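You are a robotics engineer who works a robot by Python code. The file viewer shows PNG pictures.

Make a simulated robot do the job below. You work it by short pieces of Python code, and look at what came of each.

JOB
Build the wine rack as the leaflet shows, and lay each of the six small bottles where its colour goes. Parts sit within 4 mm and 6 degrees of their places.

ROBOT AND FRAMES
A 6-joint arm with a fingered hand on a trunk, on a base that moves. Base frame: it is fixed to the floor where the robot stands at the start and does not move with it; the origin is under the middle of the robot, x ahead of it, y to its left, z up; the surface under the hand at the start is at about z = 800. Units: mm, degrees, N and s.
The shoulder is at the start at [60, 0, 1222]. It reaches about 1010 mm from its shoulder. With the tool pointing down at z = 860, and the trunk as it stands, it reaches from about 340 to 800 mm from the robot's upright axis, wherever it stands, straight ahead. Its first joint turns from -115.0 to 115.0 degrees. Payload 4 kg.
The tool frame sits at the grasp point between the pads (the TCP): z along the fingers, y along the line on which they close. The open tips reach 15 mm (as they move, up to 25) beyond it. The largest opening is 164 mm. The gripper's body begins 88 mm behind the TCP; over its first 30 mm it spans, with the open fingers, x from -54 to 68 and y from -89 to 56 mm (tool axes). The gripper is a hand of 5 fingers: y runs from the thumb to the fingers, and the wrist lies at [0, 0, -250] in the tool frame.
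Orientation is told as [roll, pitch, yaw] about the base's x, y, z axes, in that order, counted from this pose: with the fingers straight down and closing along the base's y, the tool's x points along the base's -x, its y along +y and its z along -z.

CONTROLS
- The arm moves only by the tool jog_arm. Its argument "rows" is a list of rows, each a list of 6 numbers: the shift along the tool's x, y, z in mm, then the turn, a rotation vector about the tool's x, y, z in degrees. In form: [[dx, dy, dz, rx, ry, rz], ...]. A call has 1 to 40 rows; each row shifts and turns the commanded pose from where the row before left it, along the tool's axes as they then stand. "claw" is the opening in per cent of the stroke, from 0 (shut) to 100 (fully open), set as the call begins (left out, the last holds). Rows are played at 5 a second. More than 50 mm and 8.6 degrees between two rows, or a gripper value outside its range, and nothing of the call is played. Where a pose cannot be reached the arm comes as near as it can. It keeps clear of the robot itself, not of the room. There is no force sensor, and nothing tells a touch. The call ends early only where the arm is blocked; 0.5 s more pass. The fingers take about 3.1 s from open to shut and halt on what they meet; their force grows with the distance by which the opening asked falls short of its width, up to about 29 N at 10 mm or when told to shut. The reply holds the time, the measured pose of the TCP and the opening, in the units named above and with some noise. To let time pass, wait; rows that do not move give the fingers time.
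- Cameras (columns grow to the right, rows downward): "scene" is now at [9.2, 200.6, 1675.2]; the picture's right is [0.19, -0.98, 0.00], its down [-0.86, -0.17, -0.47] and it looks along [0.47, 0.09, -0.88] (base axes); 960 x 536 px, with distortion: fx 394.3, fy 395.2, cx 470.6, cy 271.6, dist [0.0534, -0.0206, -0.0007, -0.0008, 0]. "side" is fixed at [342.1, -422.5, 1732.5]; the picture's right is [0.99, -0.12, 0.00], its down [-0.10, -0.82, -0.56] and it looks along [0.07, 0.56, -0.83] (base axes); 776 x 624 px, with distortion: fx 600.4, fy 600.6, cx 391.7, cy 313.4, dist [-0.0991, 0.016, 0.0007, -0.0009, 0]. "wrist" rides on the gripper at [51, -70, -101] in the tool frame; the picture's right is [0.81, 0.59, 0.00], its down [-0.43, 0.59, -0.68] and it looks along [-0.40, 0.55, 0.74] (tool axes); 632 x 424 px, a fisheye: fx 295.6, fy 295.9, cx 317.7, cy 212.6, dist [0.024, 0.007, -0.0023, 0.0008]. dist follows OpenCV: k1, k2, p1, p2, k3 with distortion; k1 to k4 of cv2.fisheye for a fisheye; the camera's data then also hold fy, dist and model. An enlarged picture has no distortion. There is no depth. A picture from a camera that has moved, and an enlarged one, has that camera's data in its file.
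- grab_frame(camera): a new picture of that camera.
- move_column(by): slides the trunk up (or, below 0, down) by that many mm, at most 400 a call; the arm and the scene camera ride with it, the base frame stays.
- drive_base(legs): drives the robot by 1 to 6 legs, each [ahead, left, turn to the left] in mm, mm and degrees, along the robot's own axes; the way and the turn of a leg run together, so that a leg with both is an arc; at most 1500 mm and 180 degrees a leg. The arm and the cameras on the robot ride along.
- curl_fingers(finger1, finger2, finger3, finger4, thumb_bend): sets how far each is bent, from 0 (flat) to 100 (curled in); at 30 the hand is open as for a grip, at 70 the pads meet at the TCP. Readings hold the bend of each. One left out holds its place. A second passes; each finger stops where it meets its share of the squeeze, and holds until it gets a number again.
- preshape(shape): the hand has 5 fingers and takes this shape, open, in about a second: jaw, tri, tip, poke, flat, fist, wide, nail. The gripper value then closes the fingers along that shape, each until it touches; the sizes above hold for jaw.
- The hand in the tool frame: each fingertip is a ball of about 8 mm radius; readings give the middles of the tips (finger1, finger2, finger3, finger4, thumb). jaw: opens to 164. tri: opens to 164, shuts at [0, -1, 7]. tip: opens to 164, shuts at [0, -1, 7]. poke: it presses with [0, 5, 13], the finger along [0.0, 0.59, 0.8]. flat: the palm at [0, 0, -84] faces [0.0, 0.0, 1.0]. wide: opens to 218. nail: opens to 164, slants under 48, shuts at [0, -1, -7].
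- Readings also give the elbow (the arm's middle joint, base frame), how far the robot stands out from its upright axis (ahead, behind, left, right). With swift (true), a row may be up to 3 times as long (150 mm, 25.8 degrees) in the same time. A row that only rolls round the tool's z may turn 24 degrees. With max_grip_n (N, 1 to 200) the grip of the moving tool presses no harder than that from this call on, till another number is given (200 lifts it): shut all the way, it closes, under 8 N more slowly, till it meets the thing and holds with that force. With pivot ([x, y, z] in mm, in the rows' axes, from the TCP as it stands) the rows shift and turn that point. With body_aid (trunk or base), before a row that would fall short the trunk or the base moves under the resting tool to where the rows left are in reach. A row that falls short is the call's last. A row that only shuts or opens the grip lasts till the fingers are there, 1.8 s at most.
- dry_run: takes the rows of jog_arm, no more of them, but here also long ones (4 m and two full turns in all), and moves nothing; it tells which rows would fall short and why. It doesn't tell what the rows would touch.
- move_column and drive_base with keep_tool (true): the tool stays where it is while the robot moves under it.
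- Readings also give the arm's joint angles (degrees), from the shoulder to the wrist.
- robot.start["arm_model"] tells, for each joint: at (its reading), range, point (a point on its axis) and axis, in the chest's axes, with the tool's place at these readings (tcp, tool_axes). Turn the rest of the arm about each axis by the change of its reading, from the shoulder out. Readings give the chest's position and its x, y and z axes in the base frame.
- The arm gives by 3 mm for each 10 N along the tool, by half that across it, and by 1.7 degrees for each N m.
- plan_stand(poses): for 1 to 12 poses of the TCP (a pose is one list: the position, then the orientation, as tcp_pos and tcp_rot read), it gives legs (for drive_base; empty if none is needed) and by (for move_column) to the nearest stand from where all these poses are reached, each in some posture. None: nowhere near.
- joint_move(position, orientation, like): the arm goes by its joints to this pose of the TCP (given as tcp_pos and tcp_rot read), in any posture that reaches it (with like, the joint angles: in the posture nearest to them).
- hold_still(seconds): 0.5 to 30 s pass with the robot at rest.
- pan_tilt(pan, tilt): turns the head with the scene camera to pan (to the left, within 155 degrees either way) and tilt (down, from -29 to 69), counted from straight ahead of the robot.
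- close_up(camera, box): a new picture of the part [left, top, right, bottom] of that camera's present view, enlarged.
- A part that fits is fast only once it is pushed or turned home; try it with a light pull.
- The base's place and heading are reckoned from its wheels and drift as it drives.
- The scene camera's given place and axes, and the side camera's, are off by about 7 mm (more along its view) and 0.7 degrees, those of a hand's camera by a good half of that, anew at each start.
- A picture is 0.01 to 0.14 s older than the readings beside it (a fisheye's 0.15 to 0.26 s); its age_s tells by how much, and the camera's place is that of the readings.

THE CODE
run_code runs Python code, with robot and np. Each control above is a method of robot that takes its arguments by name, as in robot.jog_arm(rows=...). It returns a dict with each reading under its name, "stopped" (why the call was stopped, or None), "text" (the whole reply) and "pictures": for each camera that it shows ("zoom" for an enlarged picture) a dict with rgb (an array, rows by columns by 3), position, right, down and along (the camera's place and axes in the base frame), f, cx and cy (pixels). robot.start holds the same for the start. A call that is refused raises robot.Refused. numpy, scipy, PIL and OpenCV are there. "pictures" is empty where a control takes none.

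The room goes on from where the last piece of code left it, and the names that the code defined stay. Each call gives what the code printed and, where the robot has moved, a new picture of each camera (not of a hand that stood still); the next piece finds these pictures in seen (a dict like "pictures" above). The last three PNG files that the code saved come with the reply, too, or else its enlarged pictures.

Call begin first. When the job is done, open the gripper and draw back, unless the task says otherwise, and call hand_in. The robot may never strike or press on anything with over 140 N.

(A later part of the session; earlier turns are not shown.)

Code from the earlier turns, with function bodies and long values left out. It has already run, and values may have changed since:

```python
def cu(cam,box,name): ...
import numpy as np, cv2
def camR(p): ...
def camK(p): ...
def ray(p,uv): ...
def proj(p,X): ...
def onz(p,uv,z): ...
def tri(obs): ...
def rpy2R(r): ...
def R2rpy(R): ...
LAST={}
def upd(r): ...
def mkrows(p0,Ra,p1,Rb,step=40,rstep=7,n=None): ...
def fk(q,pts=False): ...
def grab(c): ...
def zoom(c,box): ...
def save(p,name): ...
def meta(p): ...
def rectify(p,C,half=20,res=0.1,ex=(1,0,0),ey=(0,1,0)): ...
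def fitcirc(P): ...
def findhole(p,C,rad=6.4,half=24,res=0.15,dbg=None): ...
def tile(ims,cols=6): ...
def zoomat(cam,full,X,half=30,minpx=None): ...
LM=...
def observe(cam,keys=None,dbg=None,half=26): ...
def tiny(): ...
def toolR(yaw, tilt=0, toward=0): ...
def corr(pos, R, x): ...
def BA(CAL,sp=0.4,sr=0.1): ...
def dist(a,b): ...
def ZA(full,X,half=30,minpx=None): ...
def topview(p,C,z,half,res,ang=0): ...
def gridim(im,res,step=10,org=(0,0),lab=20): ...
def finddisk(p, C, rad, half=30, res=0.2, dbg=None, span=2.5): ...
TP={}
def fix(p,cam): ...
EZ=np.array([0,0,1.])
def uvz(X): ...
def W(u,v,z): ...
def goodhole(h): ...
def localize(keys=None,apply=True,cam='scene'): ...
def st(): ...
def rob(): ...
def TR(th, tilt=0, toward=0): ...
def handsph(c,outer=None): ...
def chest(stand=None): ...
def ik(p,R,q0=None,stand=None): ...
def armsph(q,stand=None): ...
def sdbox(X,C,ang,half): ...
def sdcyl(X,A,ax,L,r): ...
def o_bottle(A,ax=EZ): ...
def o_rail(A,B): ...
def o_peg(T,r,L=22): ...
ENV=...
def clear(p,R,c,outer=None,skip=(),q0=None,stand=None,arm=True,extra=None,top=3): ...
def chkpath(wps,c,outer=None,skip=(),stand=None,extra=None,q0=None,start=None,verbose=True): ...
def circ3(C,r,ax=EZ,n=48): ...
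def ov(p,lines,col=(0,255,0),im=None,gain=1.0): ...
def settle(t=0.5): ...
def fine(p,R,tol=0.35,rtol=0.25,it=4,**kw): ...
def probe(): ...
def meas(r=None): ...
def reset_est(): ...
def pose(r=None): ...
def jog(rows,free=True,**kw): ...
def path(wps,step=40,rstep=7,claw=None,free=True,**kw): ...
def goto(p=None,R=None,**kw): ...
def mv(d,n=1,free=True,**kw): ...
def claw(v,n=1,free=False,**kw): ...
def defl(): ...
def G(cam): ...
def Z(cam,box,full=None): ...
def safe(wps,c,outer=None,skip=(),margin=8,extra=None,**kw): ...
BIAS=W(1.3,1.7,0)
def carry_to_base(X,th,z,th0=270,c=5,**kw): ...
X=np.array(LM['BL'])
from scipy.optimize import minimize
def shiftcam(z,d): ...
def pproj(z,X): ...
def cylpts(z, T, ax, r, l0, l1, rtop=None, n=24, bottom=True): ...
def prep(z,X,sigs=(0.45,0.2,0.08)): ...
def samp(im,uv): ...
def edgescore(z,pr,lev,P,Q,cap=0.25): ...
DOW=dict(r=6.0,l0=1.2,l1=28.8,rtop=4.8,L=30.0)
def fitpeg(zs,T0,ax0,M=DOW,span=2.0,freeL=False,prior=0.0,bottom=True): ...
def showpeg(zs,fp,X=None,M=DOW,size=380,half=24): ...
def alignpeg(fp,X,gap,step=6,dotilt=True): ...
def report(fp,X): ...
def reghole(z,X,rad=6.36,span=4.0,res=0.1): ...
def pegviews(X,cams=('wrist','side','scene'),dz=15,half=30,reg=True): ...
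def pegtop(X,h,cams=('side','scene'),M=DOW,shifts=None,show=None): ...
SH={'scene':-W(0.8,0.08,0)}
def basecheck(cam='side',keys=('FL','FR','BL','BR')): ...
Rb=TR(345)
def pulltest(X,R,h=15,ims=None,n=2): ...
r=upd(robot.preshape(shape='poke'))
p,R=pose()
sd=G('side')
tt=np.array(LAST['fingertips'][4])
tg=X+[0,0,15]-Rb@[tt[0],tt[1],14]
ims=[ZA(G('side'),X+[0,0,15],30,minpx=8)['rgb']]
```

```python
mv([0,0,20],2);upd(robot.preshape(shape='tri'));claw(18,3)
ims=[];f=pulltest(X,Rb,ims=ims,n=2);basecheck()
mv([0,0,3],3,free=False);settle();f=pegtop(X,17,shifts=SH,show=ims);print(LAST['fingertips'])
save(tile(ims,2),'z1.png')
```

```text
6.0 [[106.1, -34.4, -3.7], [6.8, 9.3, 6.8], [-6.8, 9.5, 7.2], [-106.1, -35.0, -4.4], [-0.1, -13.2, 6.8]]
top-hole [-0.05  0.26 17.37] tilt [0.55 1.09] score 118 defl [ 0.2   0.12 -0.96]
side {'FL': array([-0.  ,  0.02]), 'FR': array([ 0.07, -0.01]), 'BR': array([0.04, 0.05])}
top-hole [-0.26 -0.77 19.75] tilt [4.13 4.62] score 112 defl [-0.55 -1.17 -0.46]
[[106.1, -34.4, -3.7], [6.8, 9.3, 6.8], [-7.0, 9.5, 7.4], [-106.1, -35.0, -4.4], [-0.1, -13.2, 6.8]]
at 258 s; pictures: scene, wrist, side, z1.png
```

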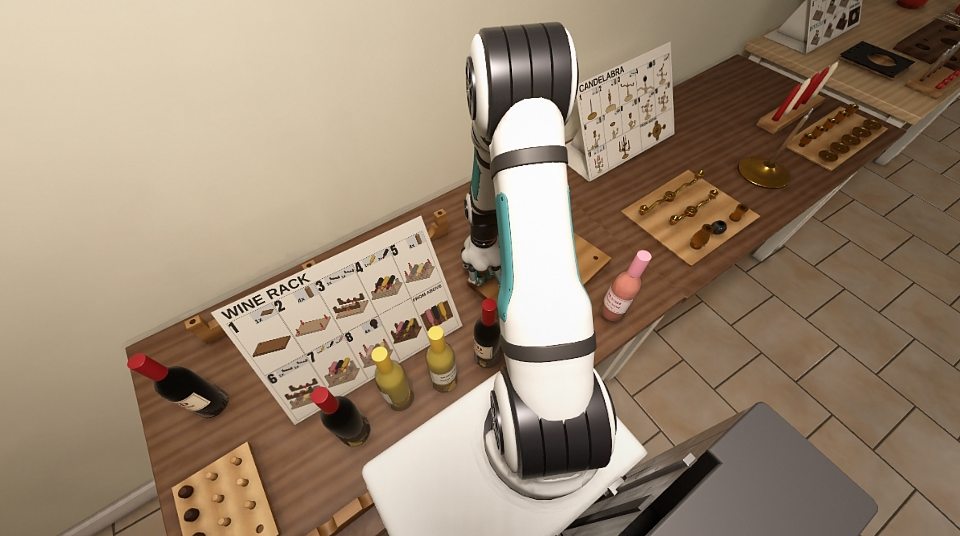

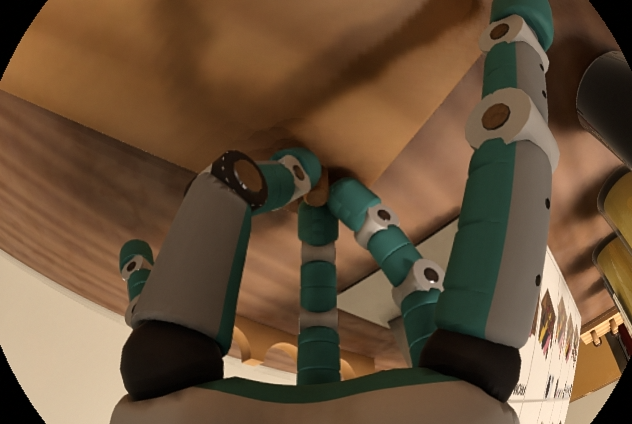

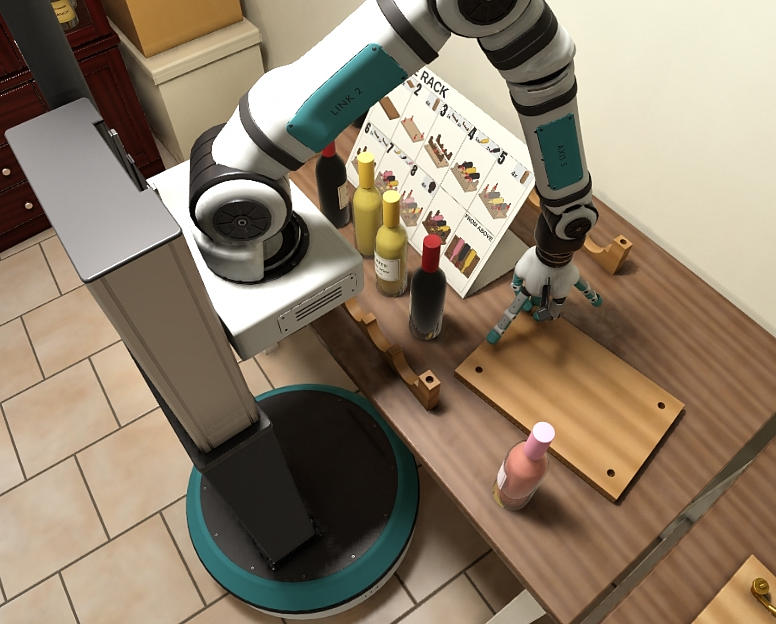

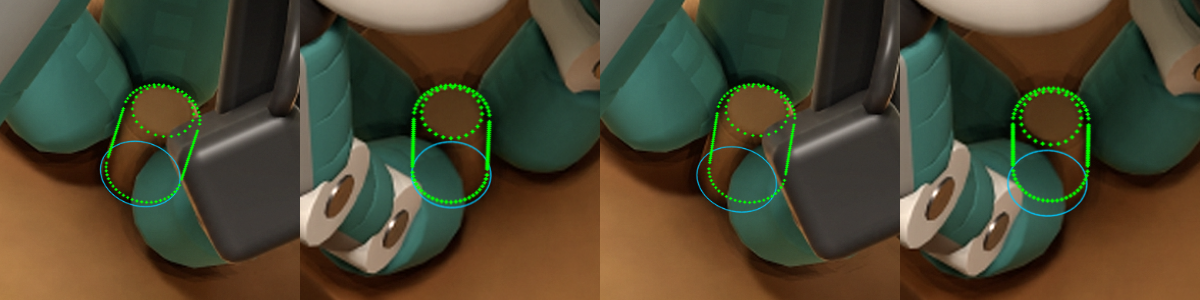

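```python
def press(T,R,give=9,hold=0.0,up=45):
    # T: point to press on; hand must be in poke
    tt=np.array(LAST['fingertips'][4]);tg=T-R@[0,2,14]
    goto(tg+[0,0,8],R,step=12);goto(tg,R,step=4,free=False);log=[]
    for i in range(12):
        mv([0,0,-3],2,free=False);e=defl();log.append(round(e[2],1))
        if e[2]>give-1.5 or LAST['stopped']: break
    if hold: settle(hold)
    zlow=meas()[0][2];print('press',log,'tip',LAST['fingertips'][4],'tip z-T',round(zlow-14-T[2],1),LAST['stopped'])
    goto(tg+[0,0,10],R,step=6,free=False);mv([0,0,up-10],3)
mv([0,0,-5],3,free=False);claw(18,2,max_grip_n=200);mv([0,0,60],6)
upd(robot.preshape(shape='poke'));settle(1)
press(X+[0,0,15],Rb,give=16.5,hold=1.5,up=60);settle();f=pegtop(X,15,shifts=SH)
upd(robot.preshape(shape='tri'));claw(18,3)
ims=[];f=pulltest(X,Rb,ims=ims,n=2);basecheck()
save(tile(ims,2),'z1.png')
```

```text
press [np.float64(4.9), np.float64(7.6), np.float64(10.9), np.float64(12.1), np.float64(13.2), np.float64(17.9)] tip [0.4, 3.2, 4.7] tip z-T 0.6 None
top-hole [-0.24  0.62 14.79] tilt [ 1.05 -0.56] score 141 defl [-0.04 -0.06 -0.49]
6.9 [[106.3, -33.9, -5.7], [7.9, 10.1, 7.5], [-7.8, 10.9, 7.2], [-105.6, -33.4, -5.4], [-0.1, -10.5, 7.0]]
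top-hole [-1.72  0.25 18.11] tilt [3.37 0.18] score 123 defl [-0.26 -0.95 -1.75]
side {'FL': array([-0.04,  0.19]), 'FR': array([0.03, 0.06]), 'BR': array([0.07, 0.12])}
at 288 s; pictures: scene, wrist, side, z1.png
```

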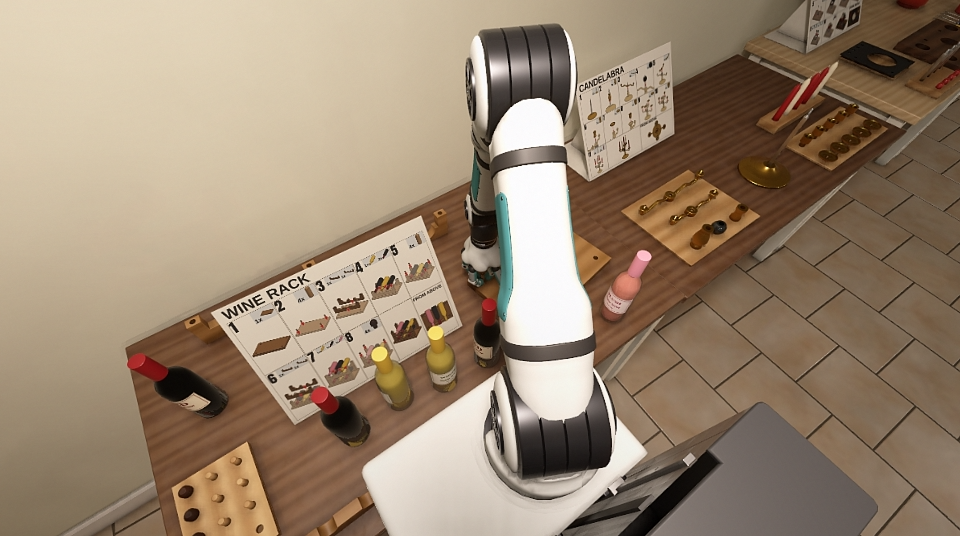

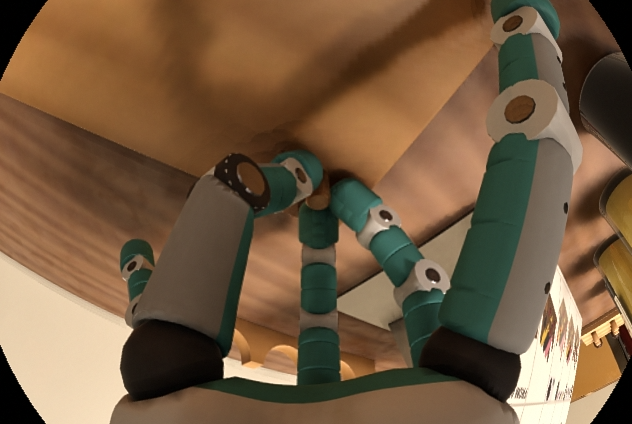

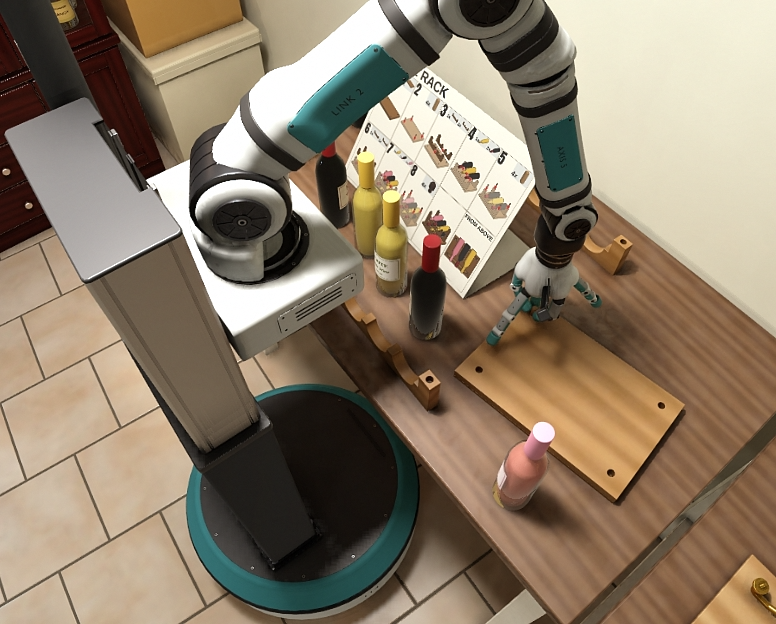

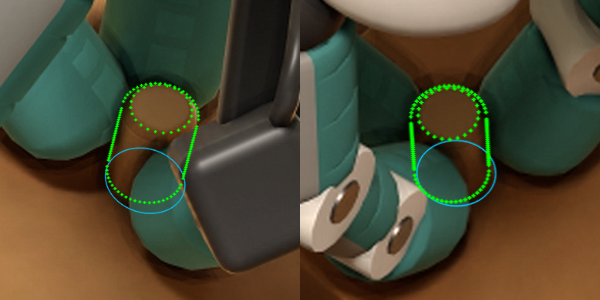

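```python
mv([0,0,-3.5],3,free=False);claw(15,2,max_grip_n=200);mv([0,0,50],6);settle()
f=pegtop(X,15,shifts=SH)
del ENV['d0'];ENV['pBL']=o_peg(X+15*EZ,6,15)
def bestth(k,ths=range(240,376,5),dz=1.5,c=15):
    res=[]
    for th in ths:
        o,_,_=clear(TP[k]+dz*EZ,TR(th),c,135,skip=('tray','table',k),arm=False)
        o2,_,_=clear(TP[k]+dz*EZ,TR(th),c,105,skip=('tray','table',k),arm=False)
        res.append((min(o[0][0],o2[0][0]),th,o[0],o2[0]))
    res.sort(reverse=True);print(k,res[0]);return res[0][1]
def go_tray(k,th,thb,c=15,z=875):
    p,R=pose();u0,v0,_=uvz(p);u,v,_=uvz(TP[k]+BIAS)
    f=lambda t:TR(thb+(th-thb)*t)
    wps=[(W(u0,v0,1080),f(0)),(W(u0-20,max(v0,560),1130),f(0.1)),(W(0,590,1130),f(0.5)),(W(-300,540,1130),f(0.8)),(W(u,v,1130),f(1)),(W(u,v,z+25),f(1))]
    safe(wps,c,135,claw=c)
    for zz_ in(z+15,z+8,z): goto(W(u,v,zz_),TR(th),step=10)
    settle()
def seepeg(T0,M=DOW,h=20,ims=None):
    z=ZA(G('wrist'),T0-[0,0,8],25);pr=prep(z,T0)
    f=lambda x,lev:-edgescore(z,pr,lev,*cylpts(z,T0+[x[0],x[1],0],-EZ,M['r'],M['l0'],h,M['rtop']))
    gr=np.arange(-4,4.1,0.3);C=[(f((a,b),0),a,b) for a in gr for b in gr];x=np.array(min(C)[1:])
    for lev in(1,2): x=minimize(f,x,args=(lev,),method='Nelder-Mead',options=dict(initial_simplex=np.vstack([x,x+np.eye(2)*0.2]),xatol=0.02)).x
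    T=T0+[x[0],x[1],0];print('peg seen at',uvz(T-T0)[:2],'score',round(-f(x,2)))
    if ims is not None: ims.append(showpeg([z],dict(T=T,ax=-EZ,dL=0),None,dict(M,l1=h,L=h),size=300,half=20))
    return T,-f(x,2)
th=bestth('d1');go_tray('d1',th,345);ims=[]
T,s=seepeg(TP['d1']+BIAS,ims=ims)
goto(T+[0,0,18],TR(th),step=8);settle();T,s=seepeg(T,ims=ims)
save(tile(ims,4),'z1.png')
```

```text
top-hole [ 0.69 -0.15 14.85] tilt [-1.26  1.76] score 158 defl [-0.97 -0.36  0.03]
d1 (6.8, 350, (6.8, 'd5', 'f2'), (6.8, 'd5', 'f2'))
path [(25.3, 'N1', 'f1tip'), (44.3, 'leaflet', 'f4tip'), (49.6, 'd1', 'f2tip'), (52.8, 'd5', 'f2tip')] ikerr 0.0 qmin [ -61.  -11.  104.   -0.   29. -101.] qmax [ 26.  40. 135.  -0.  60. -19.]
peg seen at [-1.9   0.35] score 89
peg seen at [-1.02 -0.17] score 56
at 303 s; pictures: scene, wrist, side, z1.png
```

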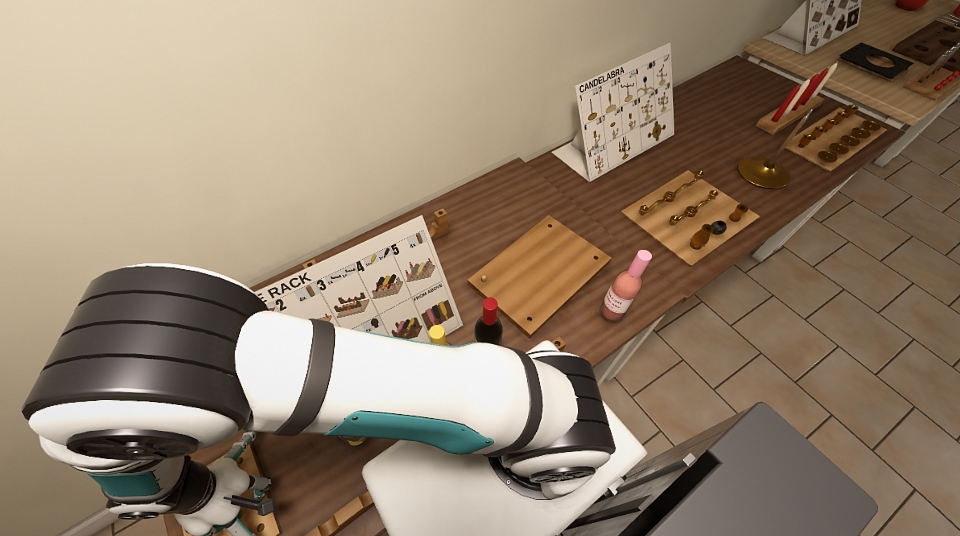

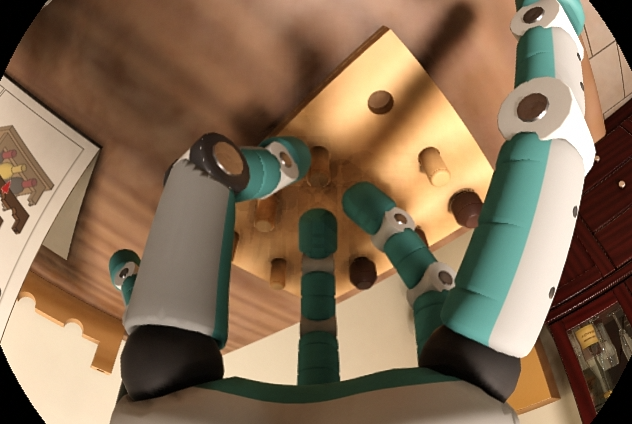

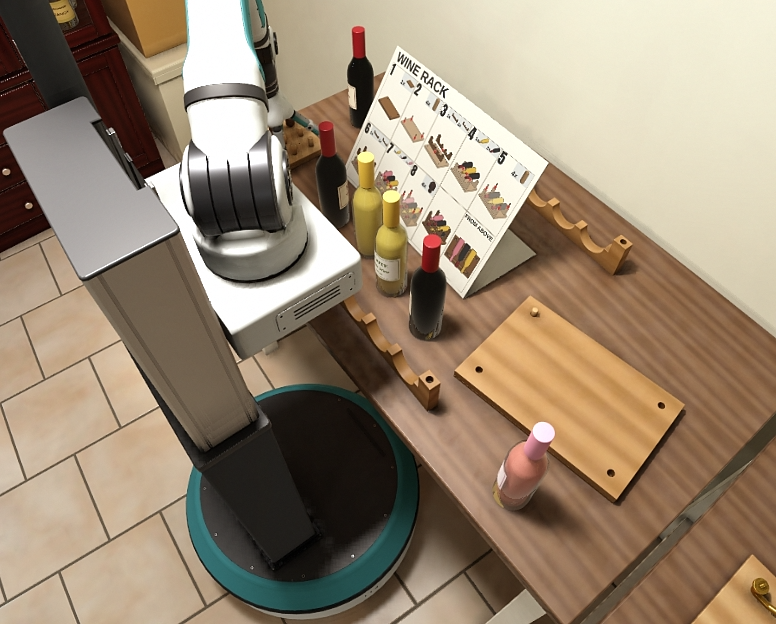

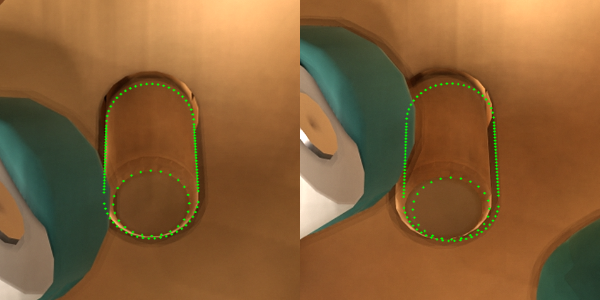

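```python
# regular tray grid
g0=np.mean([TP['d%d'%i] for i in range(8)],0)
ev=(TP['d3']-TP['d0']+TP['d7']-TP['d4']+TP['c3']-TP['c0']);ev[2]=0;ev/=np.linalg.norm(ev);eu=np.cross(ev,EZ)
TG={}
for i in range(4):
    TG['d%d'%i]=g0+ev*45*(i-1.5)+eu*22.5;TG['d%d'%(i+4)]=g0+ev*45*(i-1.5)-eu*22.5;TG['c%d'%i]=g0+ev*45*(i-1.5)-eu*67.5+[0,0,2]
print(max(np.linalg.norm((TG[k]-TP[k])[:2]) for k in TG),g0)
CAP=dict(r=10.5,l0=7.0,l1=18.5,rtop=5.8,L=32.0)
def trayreg(k,ims=None):
    full=G('wrist');items=[]
    for j in TG:
        if np.linalg.norm(TG[j]-TG[k])>105: continue
        C=TG[j]-[0,0,10];uv=proj(full,C)
        if not(30<uv[0]<600 and 25<uv[1]<400): continue
        c=full['rgb'][int(uv[1]),int(uv[0])].astype(float)
        if not(c[0]>c[1]*1.15 and c[0]>c[2]*1.3): continue
        items.append((np.linalg.norm(TG[j]-TG[k]),j))
    items=[j for _,j in sorted(items)[:6]];D=[]
    for j in items:
        z=ZA(full,TG[j]-[0,0,10],24)
        if z is None: continue
        if j not in ENV:
            a=np.linspace(0,2*np.pi,60,endpoint=False);e=np.c_[np.cos(a),np.sin(a),0*a];H=np.r_[TG[j][:2],g0[2]-20.3];P,Q=H+6.7*e,H+6.1*e
        elif j[0]=='d':
            P,Q=cylpts(z,TG[j],-EZ,6,1.0,20,5.0,bottom=False)
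        else: P,Q=cylpts(z,TG[j],-EZ,CAP['r'],CAP['l0'],CAP['l1'],CAP['rtop'])
        D.append((j,z,prep(z,TG[j]),P,Q))
    f=lambda x,lev:-sum(edgescore(z,pr,lev,P+x,Q+x) for j,z,pr,P,Q in D)
    rng=np.random.default_rng(0);C=sorted([(f(x,0),tuple(x)) for x in rng.uniform(-1,1,(400,3))*[3,3,4]]);B=[]
    for _,x in C[:4]:
        x=np.array(x)
        for lev in(0,1,2): x=minimize(f,x,args=(lev,),method='Nelder-Mead',options=dict(initial_simplex=np.vstack([x,x+np.eye(3)*0.3]),xatol=0.03,fatol=0.05)).x
        B.append((f(x,2),tuple(x)))
    s,x=min(B);x=np.array(x);print('tray offset',uvz(x),'score',round(-s),[(j,round(edgescore(z,pr,2,P+x,Q+x))) for j,z,pr,P,Q in D])
    if ims is not None:
        for j,z,pr,P,Q in D:
            im=np.clip(z['rgb']*1.3,0,255).astype(np.uint8)
            for u in pproj(z,P+x): cv2.circle(im,(int(u[0]),int(u[1])),2,(0,255,0),-1)
            ims.append(cv2.resize(im,(250,250),interpolation=cv2.INTER_AREA))
    return x
ims=[];x=trayreg('d1',ims);save(tile(ims,6),'z1.png');print(uvz(pose()[0]-TG['d1']))
```

```text
0.8316633033212016 [222.62 663.93 835.71]
tray offset [0.23 1.33 1.61] score 320 [('d1', 60), ('d0', 23), ('d2', 67), ('d4', 62), ('d7', 44), ('c0', 65)]
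[-0.54  2.04 17.87]
at 303 s; pictures: z1.png
```

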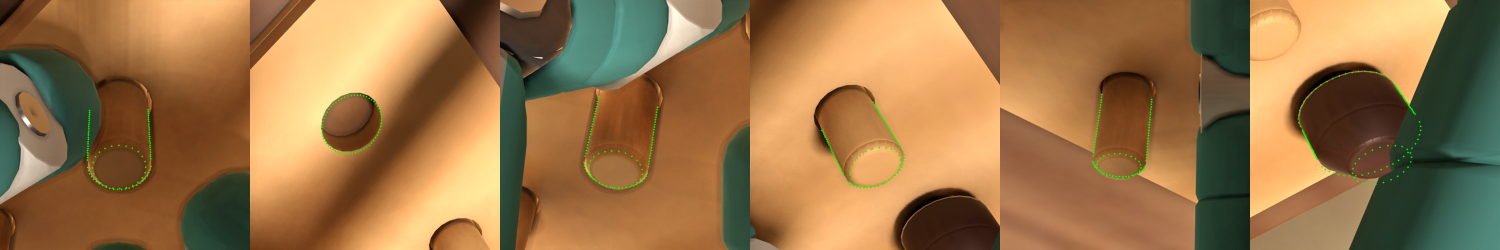

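```python
def pickpeg(k,th,x,dz=1.3,n=6):
    R=TR(th);T=TG[k]+x
    goto(T+[0,0,dz+10],R,step=6);goto(T+[0,0,dz],R,step=3);settle()
    claw(0,6,max_grip_n=n);print('grip',LAST['grip_width'],[LAST['fingertips'][i] for i in(1,2,4)])
    mv([0,0,16],4,free=False);mv([0,0,48],6);del ENV[k]
def carry_to_base(X,th,z,th0,c=5,**kw):
    p,R=pose();u0,v0,_=uvz(p);u,v,_=uvz(X)
    f=lambda t:TR(th0+(th-th0)*t)
    wps=[(W(u0,v0,1130),R),(W(-300,540,1130),f(0.2)),(W(0,590,1130),f(0.5)),(W(u-20,max(v,560),1130),f(0.9)),(W(u,v,1090),f(1)),(W(u,v,z),f(1))]
    return safe(wps,c,135,extra=[[0,0,26,8]],**kw)
def measure_held(X,g=None,M=DOW,ims=None,cams=('wrist','side','scene'),span=2.0):
    p,R=pose()
    if g is None: g=dict(T=p+R@[0.5,0.5,0.5],ax=R[:,2]);span=3
    zs=pegviews(X,cams,dz=(g['T'][2]-X[2])/2+2,half=max(30,(g['T'][2]-X[2])/2+10));fp=fitpeg(zs,g['T'],g['ax'],M,span=span);report(fp,X)
    if ims is not None: ims.append(showpeg(zs,fp,X,M,size=300))
    fp['ncam']=len(zs);return fp
pickpeg('d1',350,x)
X=np.array(LM['BR']);carry_to_base(X,240,X[2]+46,350);settle();ims=[]
fp=measure_held(X,ims=ims)
save(tile(ims,1),'z1.png')
```

```text
grip 7.5 [[7.1, 8.9, 6.4], [-7.3, 9.1, 6.5], [0.4, -10.6, 6.2]]
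path [(12.0, 'base', 'held'), (32.8, 'table', 'held'), (49.0, 'N1', 'f1tip'), (53.5, 'leaflet', 'f4tip')] ikerr 0.0 qmin [-61. -11.  71.   0.  35. -33.] qmax [ 46.  61. 135.   0.  70. -11.]
   wrist hole [0.96 0.26] 31;   side hole [0.07 0.22] 31;   scene hole [-1.32  5.72] 0;
bottom-hole [ 1.16 -0.8  13.7 ] tilt [-0.24 -0.94] top in tool [-0.79  0.5   0.62] score 145 defl [ 0.41 -0.25 -0.89]
at 320 s; pictures: scene, wrist, side, z1.png
```

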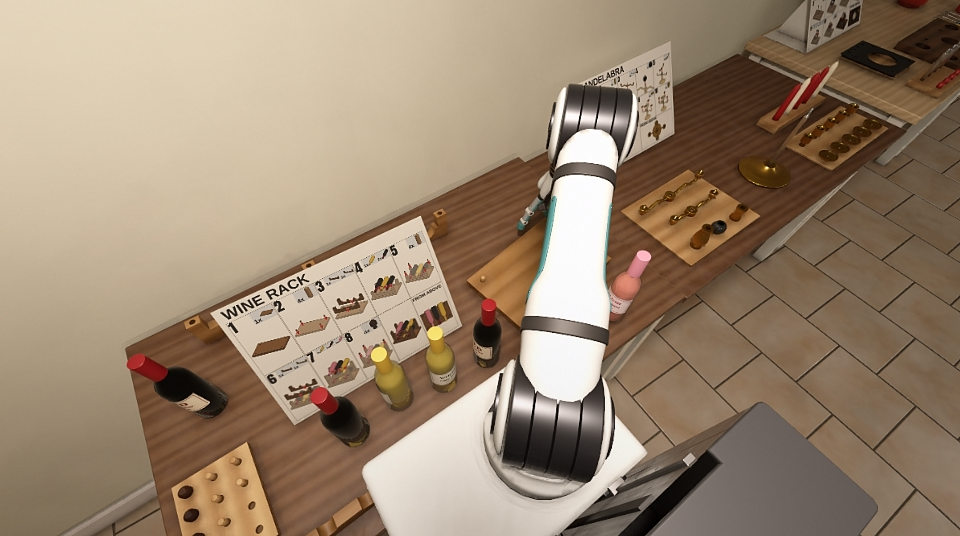

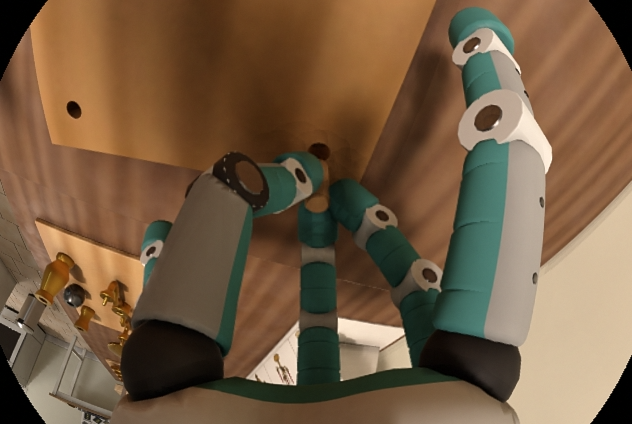

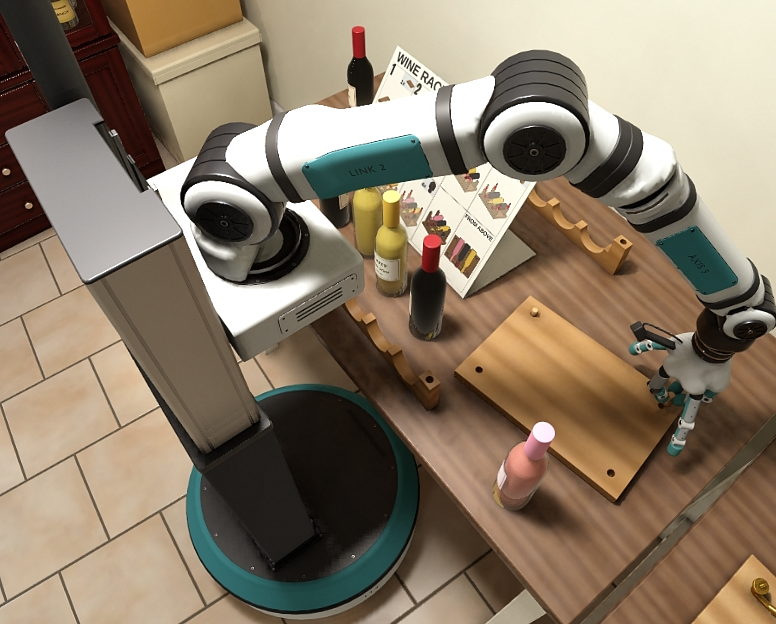

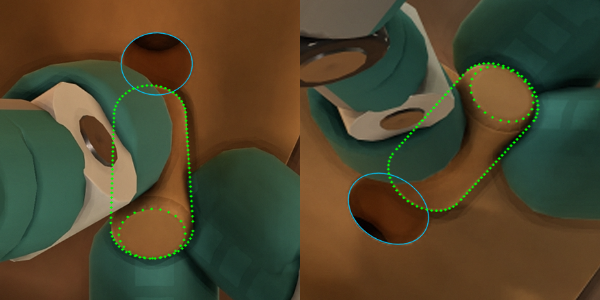

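```python
def insertpeg(X,fp,M=DOW,depth=11,ims=None,cams=('wrist','side','scene'),gap=6,openc=16,home=15,minscore=100):
    for it in range(4):
        tilt=np.degrees(np.linalg.norm(fp['ax'][:2]))
        g=alignpeg(fp,X,gap,step=4,dotilt=1.0 if tilt>1.5 else 0.5);fp=measure_held(X,g,M,ims,cams)
        off=np.linalg.norm((fp['B']-X)[:2]);tilt=np.degrees(np.linalg.norm(fp['ax'][:2]))
        if fp['ncam']<2 or fp['score']<minscore: raise RuntimeError('poor fit')
        if off<0.75 and tilt<2: break
    else: raise RuntimeError('not aligned')
    d=X-fp['B'];mv([d[0]*0.7,d[1]*0.7,d[2]+1.5],3,free=False);mv([0,0,-1.5-depth],8,free=False);settle()
    e=defl();print('defl',e)
    z=ZA(G('wrist'),X+[0,0,10],24);ims.append(cv2.resize(np.clip(z['rgb']*1.4,0,255).astype(np.uint8),(300,300),interpolation=cv2.INTER_AREA))
    if e[2]>2.5: raise RuntimeError('blocked')
def pegseat(X,M=DOW,h=15,ims=None,cams=('side','wrist')):
    # peg standing in hole X: height and lean of its top
    zs=[ZA(G(c),X+[0,0,h*0.6],28,minpx=8) for c in cams];out=[]
    for z in zs:
        im=ov(z,[circ3(X,6.35),circ3(X+(h-1)*EZ,M['r'])],gain=1.3);s=min(im.shape[:2]);H,Wd=im.shape[:2]
        out.append(cv2.resize(im[(H-s)//2:(H+s)//2,(Wd-s)//2:(Wd+s)//2],(300,300),interpolation=cv2.INTER_AREA))
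    if ims is not None: ims.append(np.hstack(out))
ims=[];insertpeg(X,fp,ims=ims,cams=('wrist','side'))
claw(16,2,max_grip_n=200);mv([0,0,45],5);settle();pegseat(X,ims=ims)
save(tile(ims,2),'z1.png')
```

```text
wrist hole [0.99 0.32] 24;   side hole [0.04 0.23] 23;
bottom-hole [ 0.34 -0.33  6.33] tilt [-0.2 -0.5] top in tool [-0.64  0.25  0.32] score 149 defl [ 1.2  -0.28  0.27]
defl [-0.05  0.92 -0.51]
at 328 s; pictures: scene, wrist, side, z1.png
```

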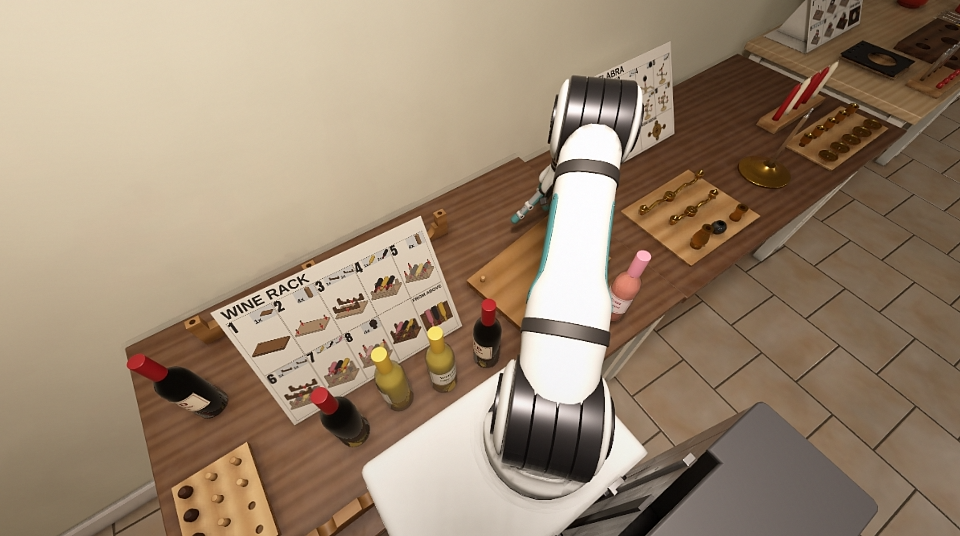

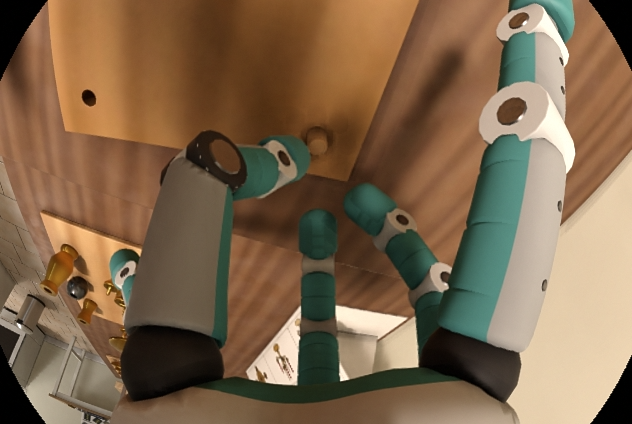

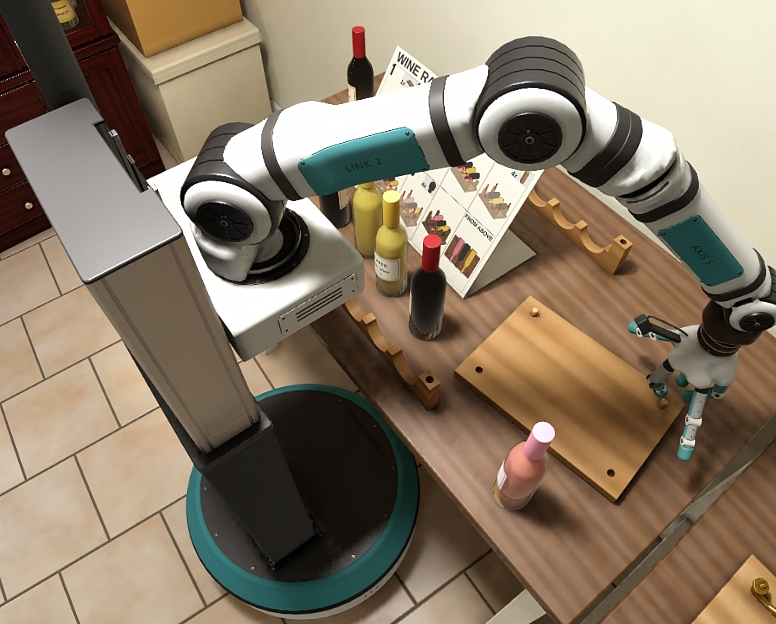

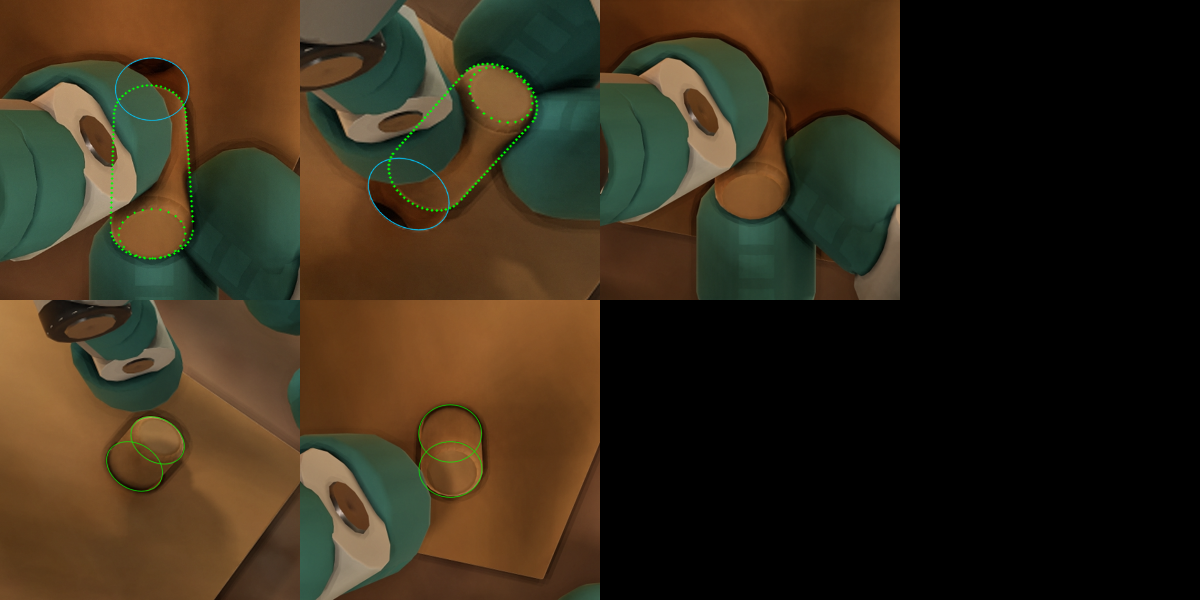

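```python
ENV['pBR']=o_peg(X+15*EZ,6,15);BIAS=W(0.3,1.3,0)
def fetch(k,thb,th=None,dz=1.3,n=6):
    th=th or bestth(k,dz=dz);go_tray(k,th,thb,z=866);x=trayreg(k)
    if np.linalg.norm(x-W(0.3,1.3,1.6))>3: raise RuntimeError('tray fit odd')
    pickpeg(k,th,x,dz,n);return th
for k in ['d2','d3','d4']: bestth(k)
th=fetch('d2',240)
X=np.array(LM['FR']);carry_to_base(X,240,X[2]+46,th);settle();ims=[]
fp=measure_held(X,ims=ims,cams=('wrist','side'))
save(tile(ims,2),'z1.png')
insertpeg(X,fp,ims=ims,cams=('wrist','side'))
claw(16,2,max_grip_n=200);mv([0,0,45],5);settle();pegseat(X,ims=ims)
save(tile(ims,2),'z1.png')
```

```text
d2 (12.1, 360, (12.1, 'd6', 'f2tip'), (12.1, 'd6', 'f2tip'))
d3 (12.3, 360, (12.3, 'd7', 'f2tip'), (12.3, 'd7', 'f2tip'))
d4 (8.5, 270, (8.5, 'c1', 'f2'), (8.5, 'c1', 'f2'))
d2 (12.1, 360, (12.1, 'd6', 'f2tip'), (12.1, 'd6', 'f2tip'))
path [(38.4, 'N1', 'f1tip'), (41.2, 'd2', 'f2tip'), (45.1, 'd6', 'f2tip'), (47.4, 'd3', 'f3tip')] ikerr 0.0 qmin [-57. -11.  73.  -0.  34. -36.] qmax [ 46.  55. 135.   0.  70. -16.]
tray offset [ 0.96  0.89 -0.14] score 282 [('d2', 35), ('d1', 57), ('d5', 54), ('d0', 59), ('d4', 22), ('c3', 53)]
grip 8.1 [[7.0, 8.8, 5.9], [-7.1, 10.2, 6.6], [-0.3, -12.8, 7.6]]
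path [(12.0, 'base', 'held'), (32.8, 'table', 'held'), (57.3, 'rose', 'cam'), (59.3, 'N1', 'f1tip')] ikerr 0.0 qmin [-57. -11.  91.   0.  37. -44.] qmax [ 60.  51. 135.   0.  64. -19.]
   wrist hole [0.06 0.12] 33;   side hole [0.08 0.18] 27;
bottom-hole [ 1.7  -0.91 16.26] tilt [0.05 1.07] top in tool [-1.16 -0.02 -1.53] score 148 defl [ 0.73 -0.79 -0.48]
   wrist hole [0.31 1.07] 18;   side hole [0.01 0.16] 21;
bottom-hole [-0.77  0.51  4.95] tilt [-0.09  0.26] top in tool [-0.76 -0.26 -0.19] score 73 defl [-0.26  1.11  0.79]
Traceback (most recent call last):
  File "code51", line 12, in <module>
    insertpeg(X,fp,ims=ims,cams=('wrist','side'))
    ~~~~~~~~~^^^^^^^^^^^^^^^^^^^^^^^^^^^^^^^^^^^^
  File "code50", line 7, in insertpeg
    if fp['ncam']<2 or fp['score']<minscore: raise RuntimeError('poor fit')
                                             ^^^^^^^^^^^^^^^^^^^^^^^^^^^^^^
RuntimeError: poor fit
at 357 s; pictures: scene, wrist, side, z1.png
```

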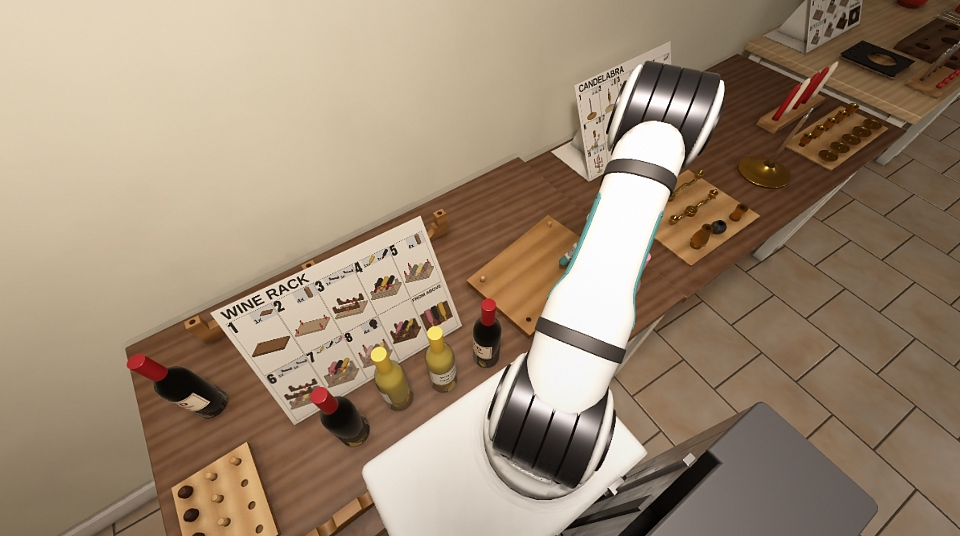

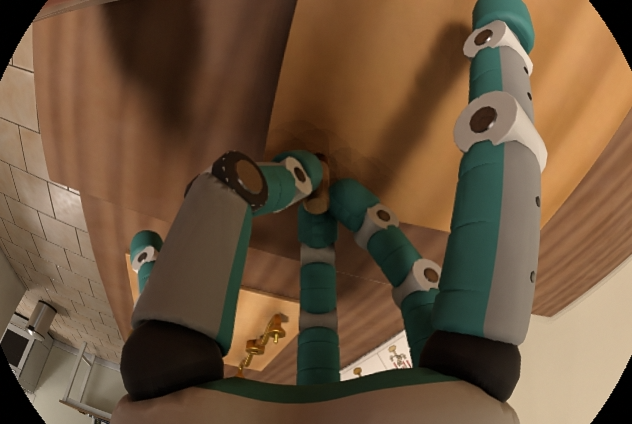

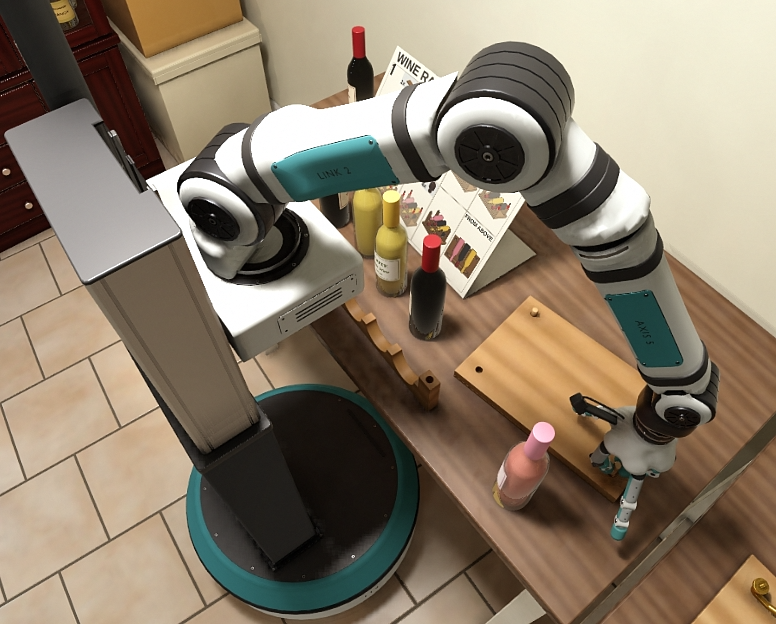

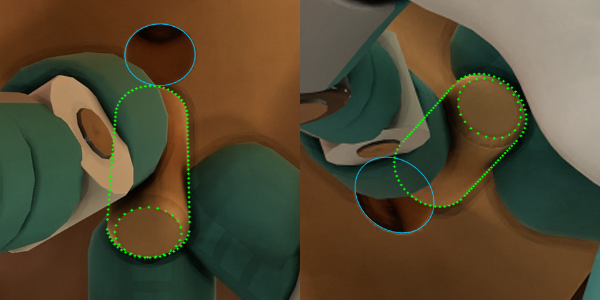

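```python
def pegviews(X,cams=('wrist','side','scene'),dz=15,half=30,reg=True):
    zs=[]
    for cam in cams:
        z=ZA(G(cam),X+[0,0,dz],half,minpx=8)
        if z is None: continue
        if reg:
            Y,n=reghole(z,X);print('  ',cam,'hole',uvz(Y-X)[:2],n,end=';')
            if n>=15 and np.linalg.norm(Y-X)<3.5: z=shiftcam(z,X-Y)
            elif cam!='side': continue
        zs.append(z)
    print();return zs
ims=[];fp=measure_held(X,ims=ims,cams=('wrist','side'))
insertpeg(X,fp,ims=ims,cams=('wrist','side'),gap=8)
claw(16,2,max_grip_n=200);mv([0,0,45],5);settle();pegseat(X,ims=ims)
save(tile(ims,2),'z1.png')
```

```text
wrist hole [0.33 1.11] 17;   side hole [0.05 0.17] 20;
bottom-hole [-0.76 -0.55  6.52] tilt [-0.26  0.14] top in tool [-1.35 -1.09 -1.75] score 152 defl [-0.26  1.11  0.79]
   wrist hole [ 0.07 -0.3 ] 24;   side hole [0.07 0.16] 25;
bottom-hole [0.04 1.58 9.13] tilt [1.24 1.29] top in tool [-0.04 -0.59 -2.64] score 149 defl [-1.49  0.9   1.29]
   wrist hole [0.52 0.45] 22;   side hole [-0.07  0.13] 19;
bottom-hole [ 0.56 -0.71  7.  ] tilt [ 0.04 -0.49] top in tool [-0.59 -0.64 -1.4 ] score 154 defl [ 0.39 -0.23  0.97]
   wrist hole [0.61 0.79] 22;   side hole [-0.03  0.15] 22;
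bottom-hole [ 0.32 -0.57  7.79] tilt [ 0.41 -1.3 ] top in tool [-0.68 -0.71 -1.21] score 152 defl [ 0.34  0.54 -0.21]
defl [-0.21  0.01 -0.41]
at 368 s; pictures: scene, wrist, side, z1.png
```

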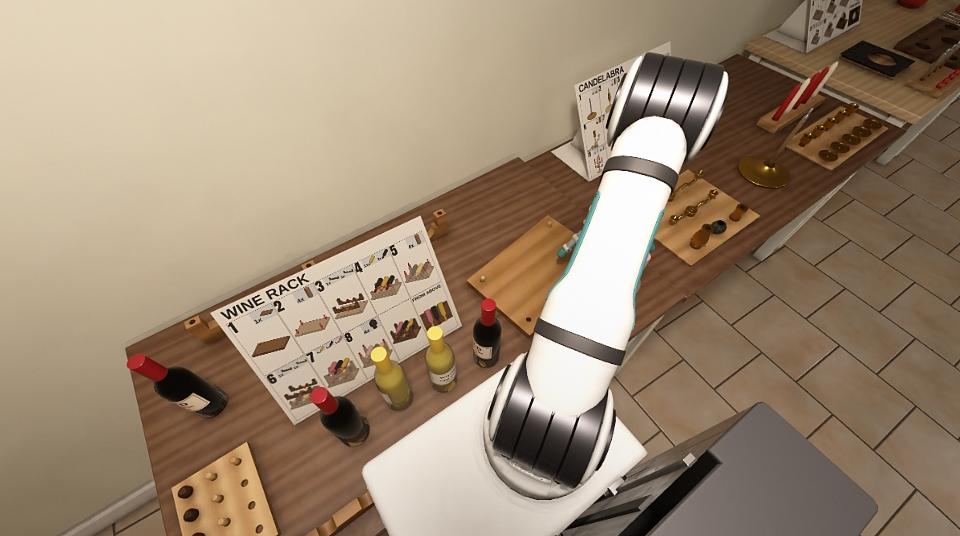

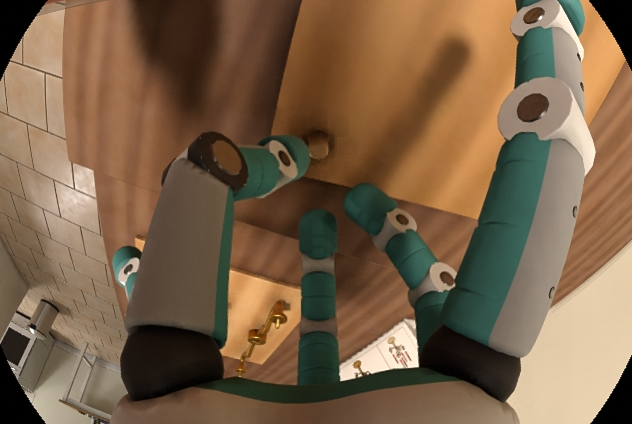

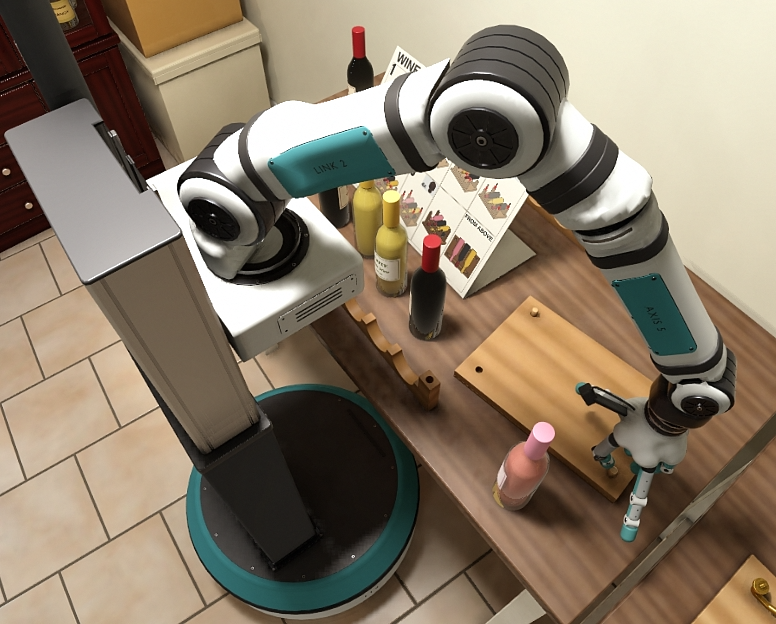

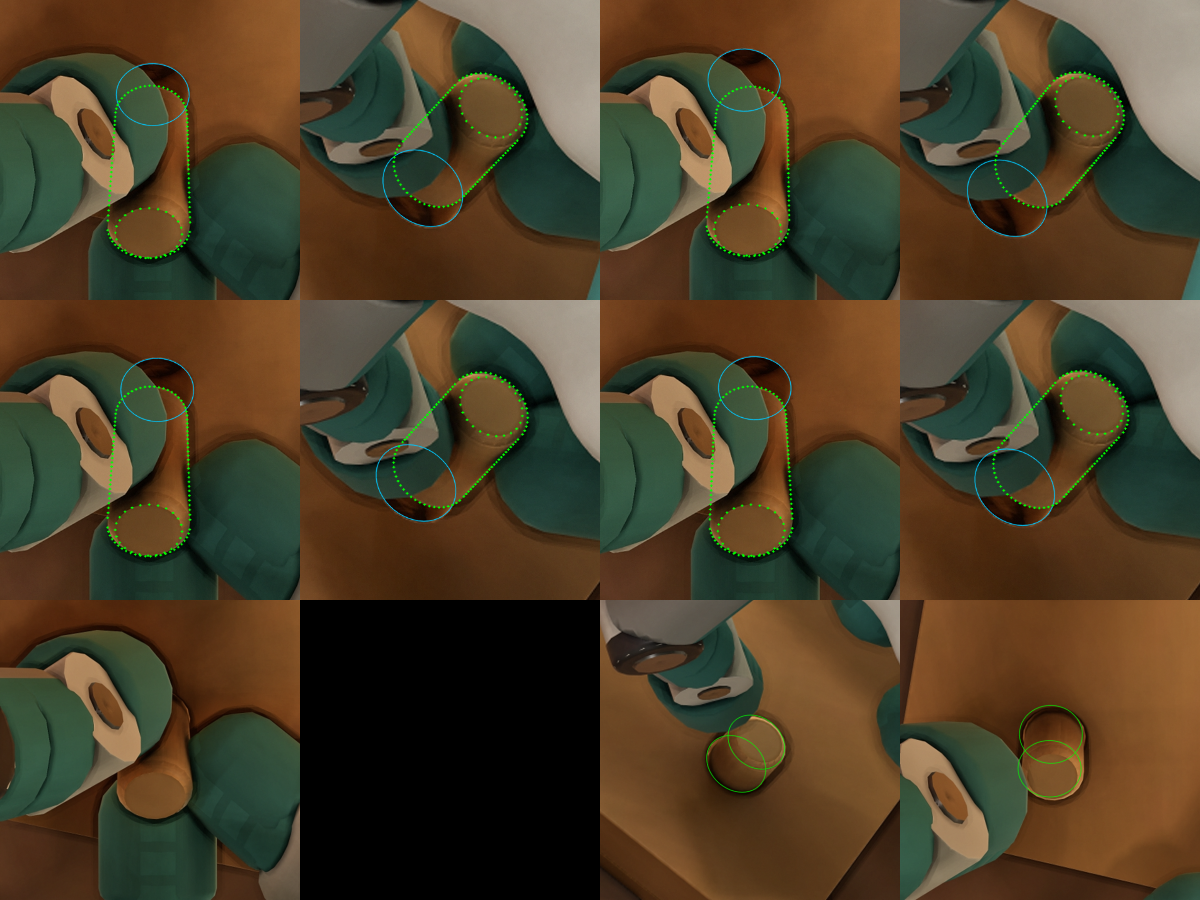

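```python
ENV['pFR']=o_peg(X+15*EZ,6,15)
th=fetch('d3',240)
X=np.array(LM['FL']);carry_to_base(X,385,X[2]+46,th);settle();ims=[]
fp=measure_held(X,ims=ims)
save(tile(ims,1),'z1.png')
insertpeg(X,fp,ims=ims,gap=8)
claw(16,2,max_grip_n=200);mv([0,0,45],5);settle();pegseat(X,ims=ims)
save(tile(ims,1),'z1.png')
```

```text
d3 (12.2, 360, (12.2, 'd7', 'f2tip'), (12.2, 'd7', 'f2tip'))
path [(27.9, 'red3', 'f4tip'), (40.8, 'd3', 'f2tip'), (45.1, 'd7', 'f2tip'), (53.0, 'd6', 'f2tip')] ikerr 0.0 qmin [-53. -11.  92.  -1.  37. -43.] qmax [ 59.  46. 135.  -0.  63. -18.]
tray offset [0.37 1.1  0.89] score 341 [('d3', 39), ('d2', 55), ('d6', 51), ('d1', 57), ('d5', 56), ('c2', 82)]
grip 7.0 [[8.1, 10.6, 7.3], [-7.2, 9.7, 6.8], [-0.2, -12.1, 6.9]]
path [(12.0, 'base', 'held'), (28.2, 'red3', 'f4tip'), (32.8, 'table', 'held'), (44.3, 'B1', 'f2')] ikerr 0.0 qmin [ -53.  -11.   94.    0.   12. -158.] qmax [ 43.  41. 140.   0.  63. -37.]
   wrist hole [-1.21  0.91] 35;   side hole [-0.09  0.26] 13;   scene hole [ 1.61 -6.01] 0;
bottom-hole [ 1.48 -1.11 16.5 ] tilt [-1.08  0.2 ] top in tool [ 2.36 -1.09 -0.94] score 100 defl [0.12 0.32 0.26]
   wrist hole [0.5  0.72] 27;   side hole [-3.52 -0.53] 2;   scene hole [ 1.61 -6.01] 0;
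bottom-hole [-1.82  0.65  8.43] tilt [-1.6   0.86] top in tool [ 1.8   0.18 -1.31] score 92 defl [0.32 0.63 0.42]
Traceback (most recent call last):
  File "code53", line 7, in <module>
    insertpeg(X,fp,ims=ims,gap=8)
    ~~~~~~~~~^^^^^^^^^^^^^^^^^^^^
  File "code50", line 7, in insertpeg
    if fp['ncam']<2 or fp['score']<minscore: raise RuntimeError('poor fit')
                                             ^^^^^^^^^^^^^^^^^^^^^^^^^^^^^^
RuntimeError: poor fit
at 396 s; pictures: scene, wrist, side, z1.png
```

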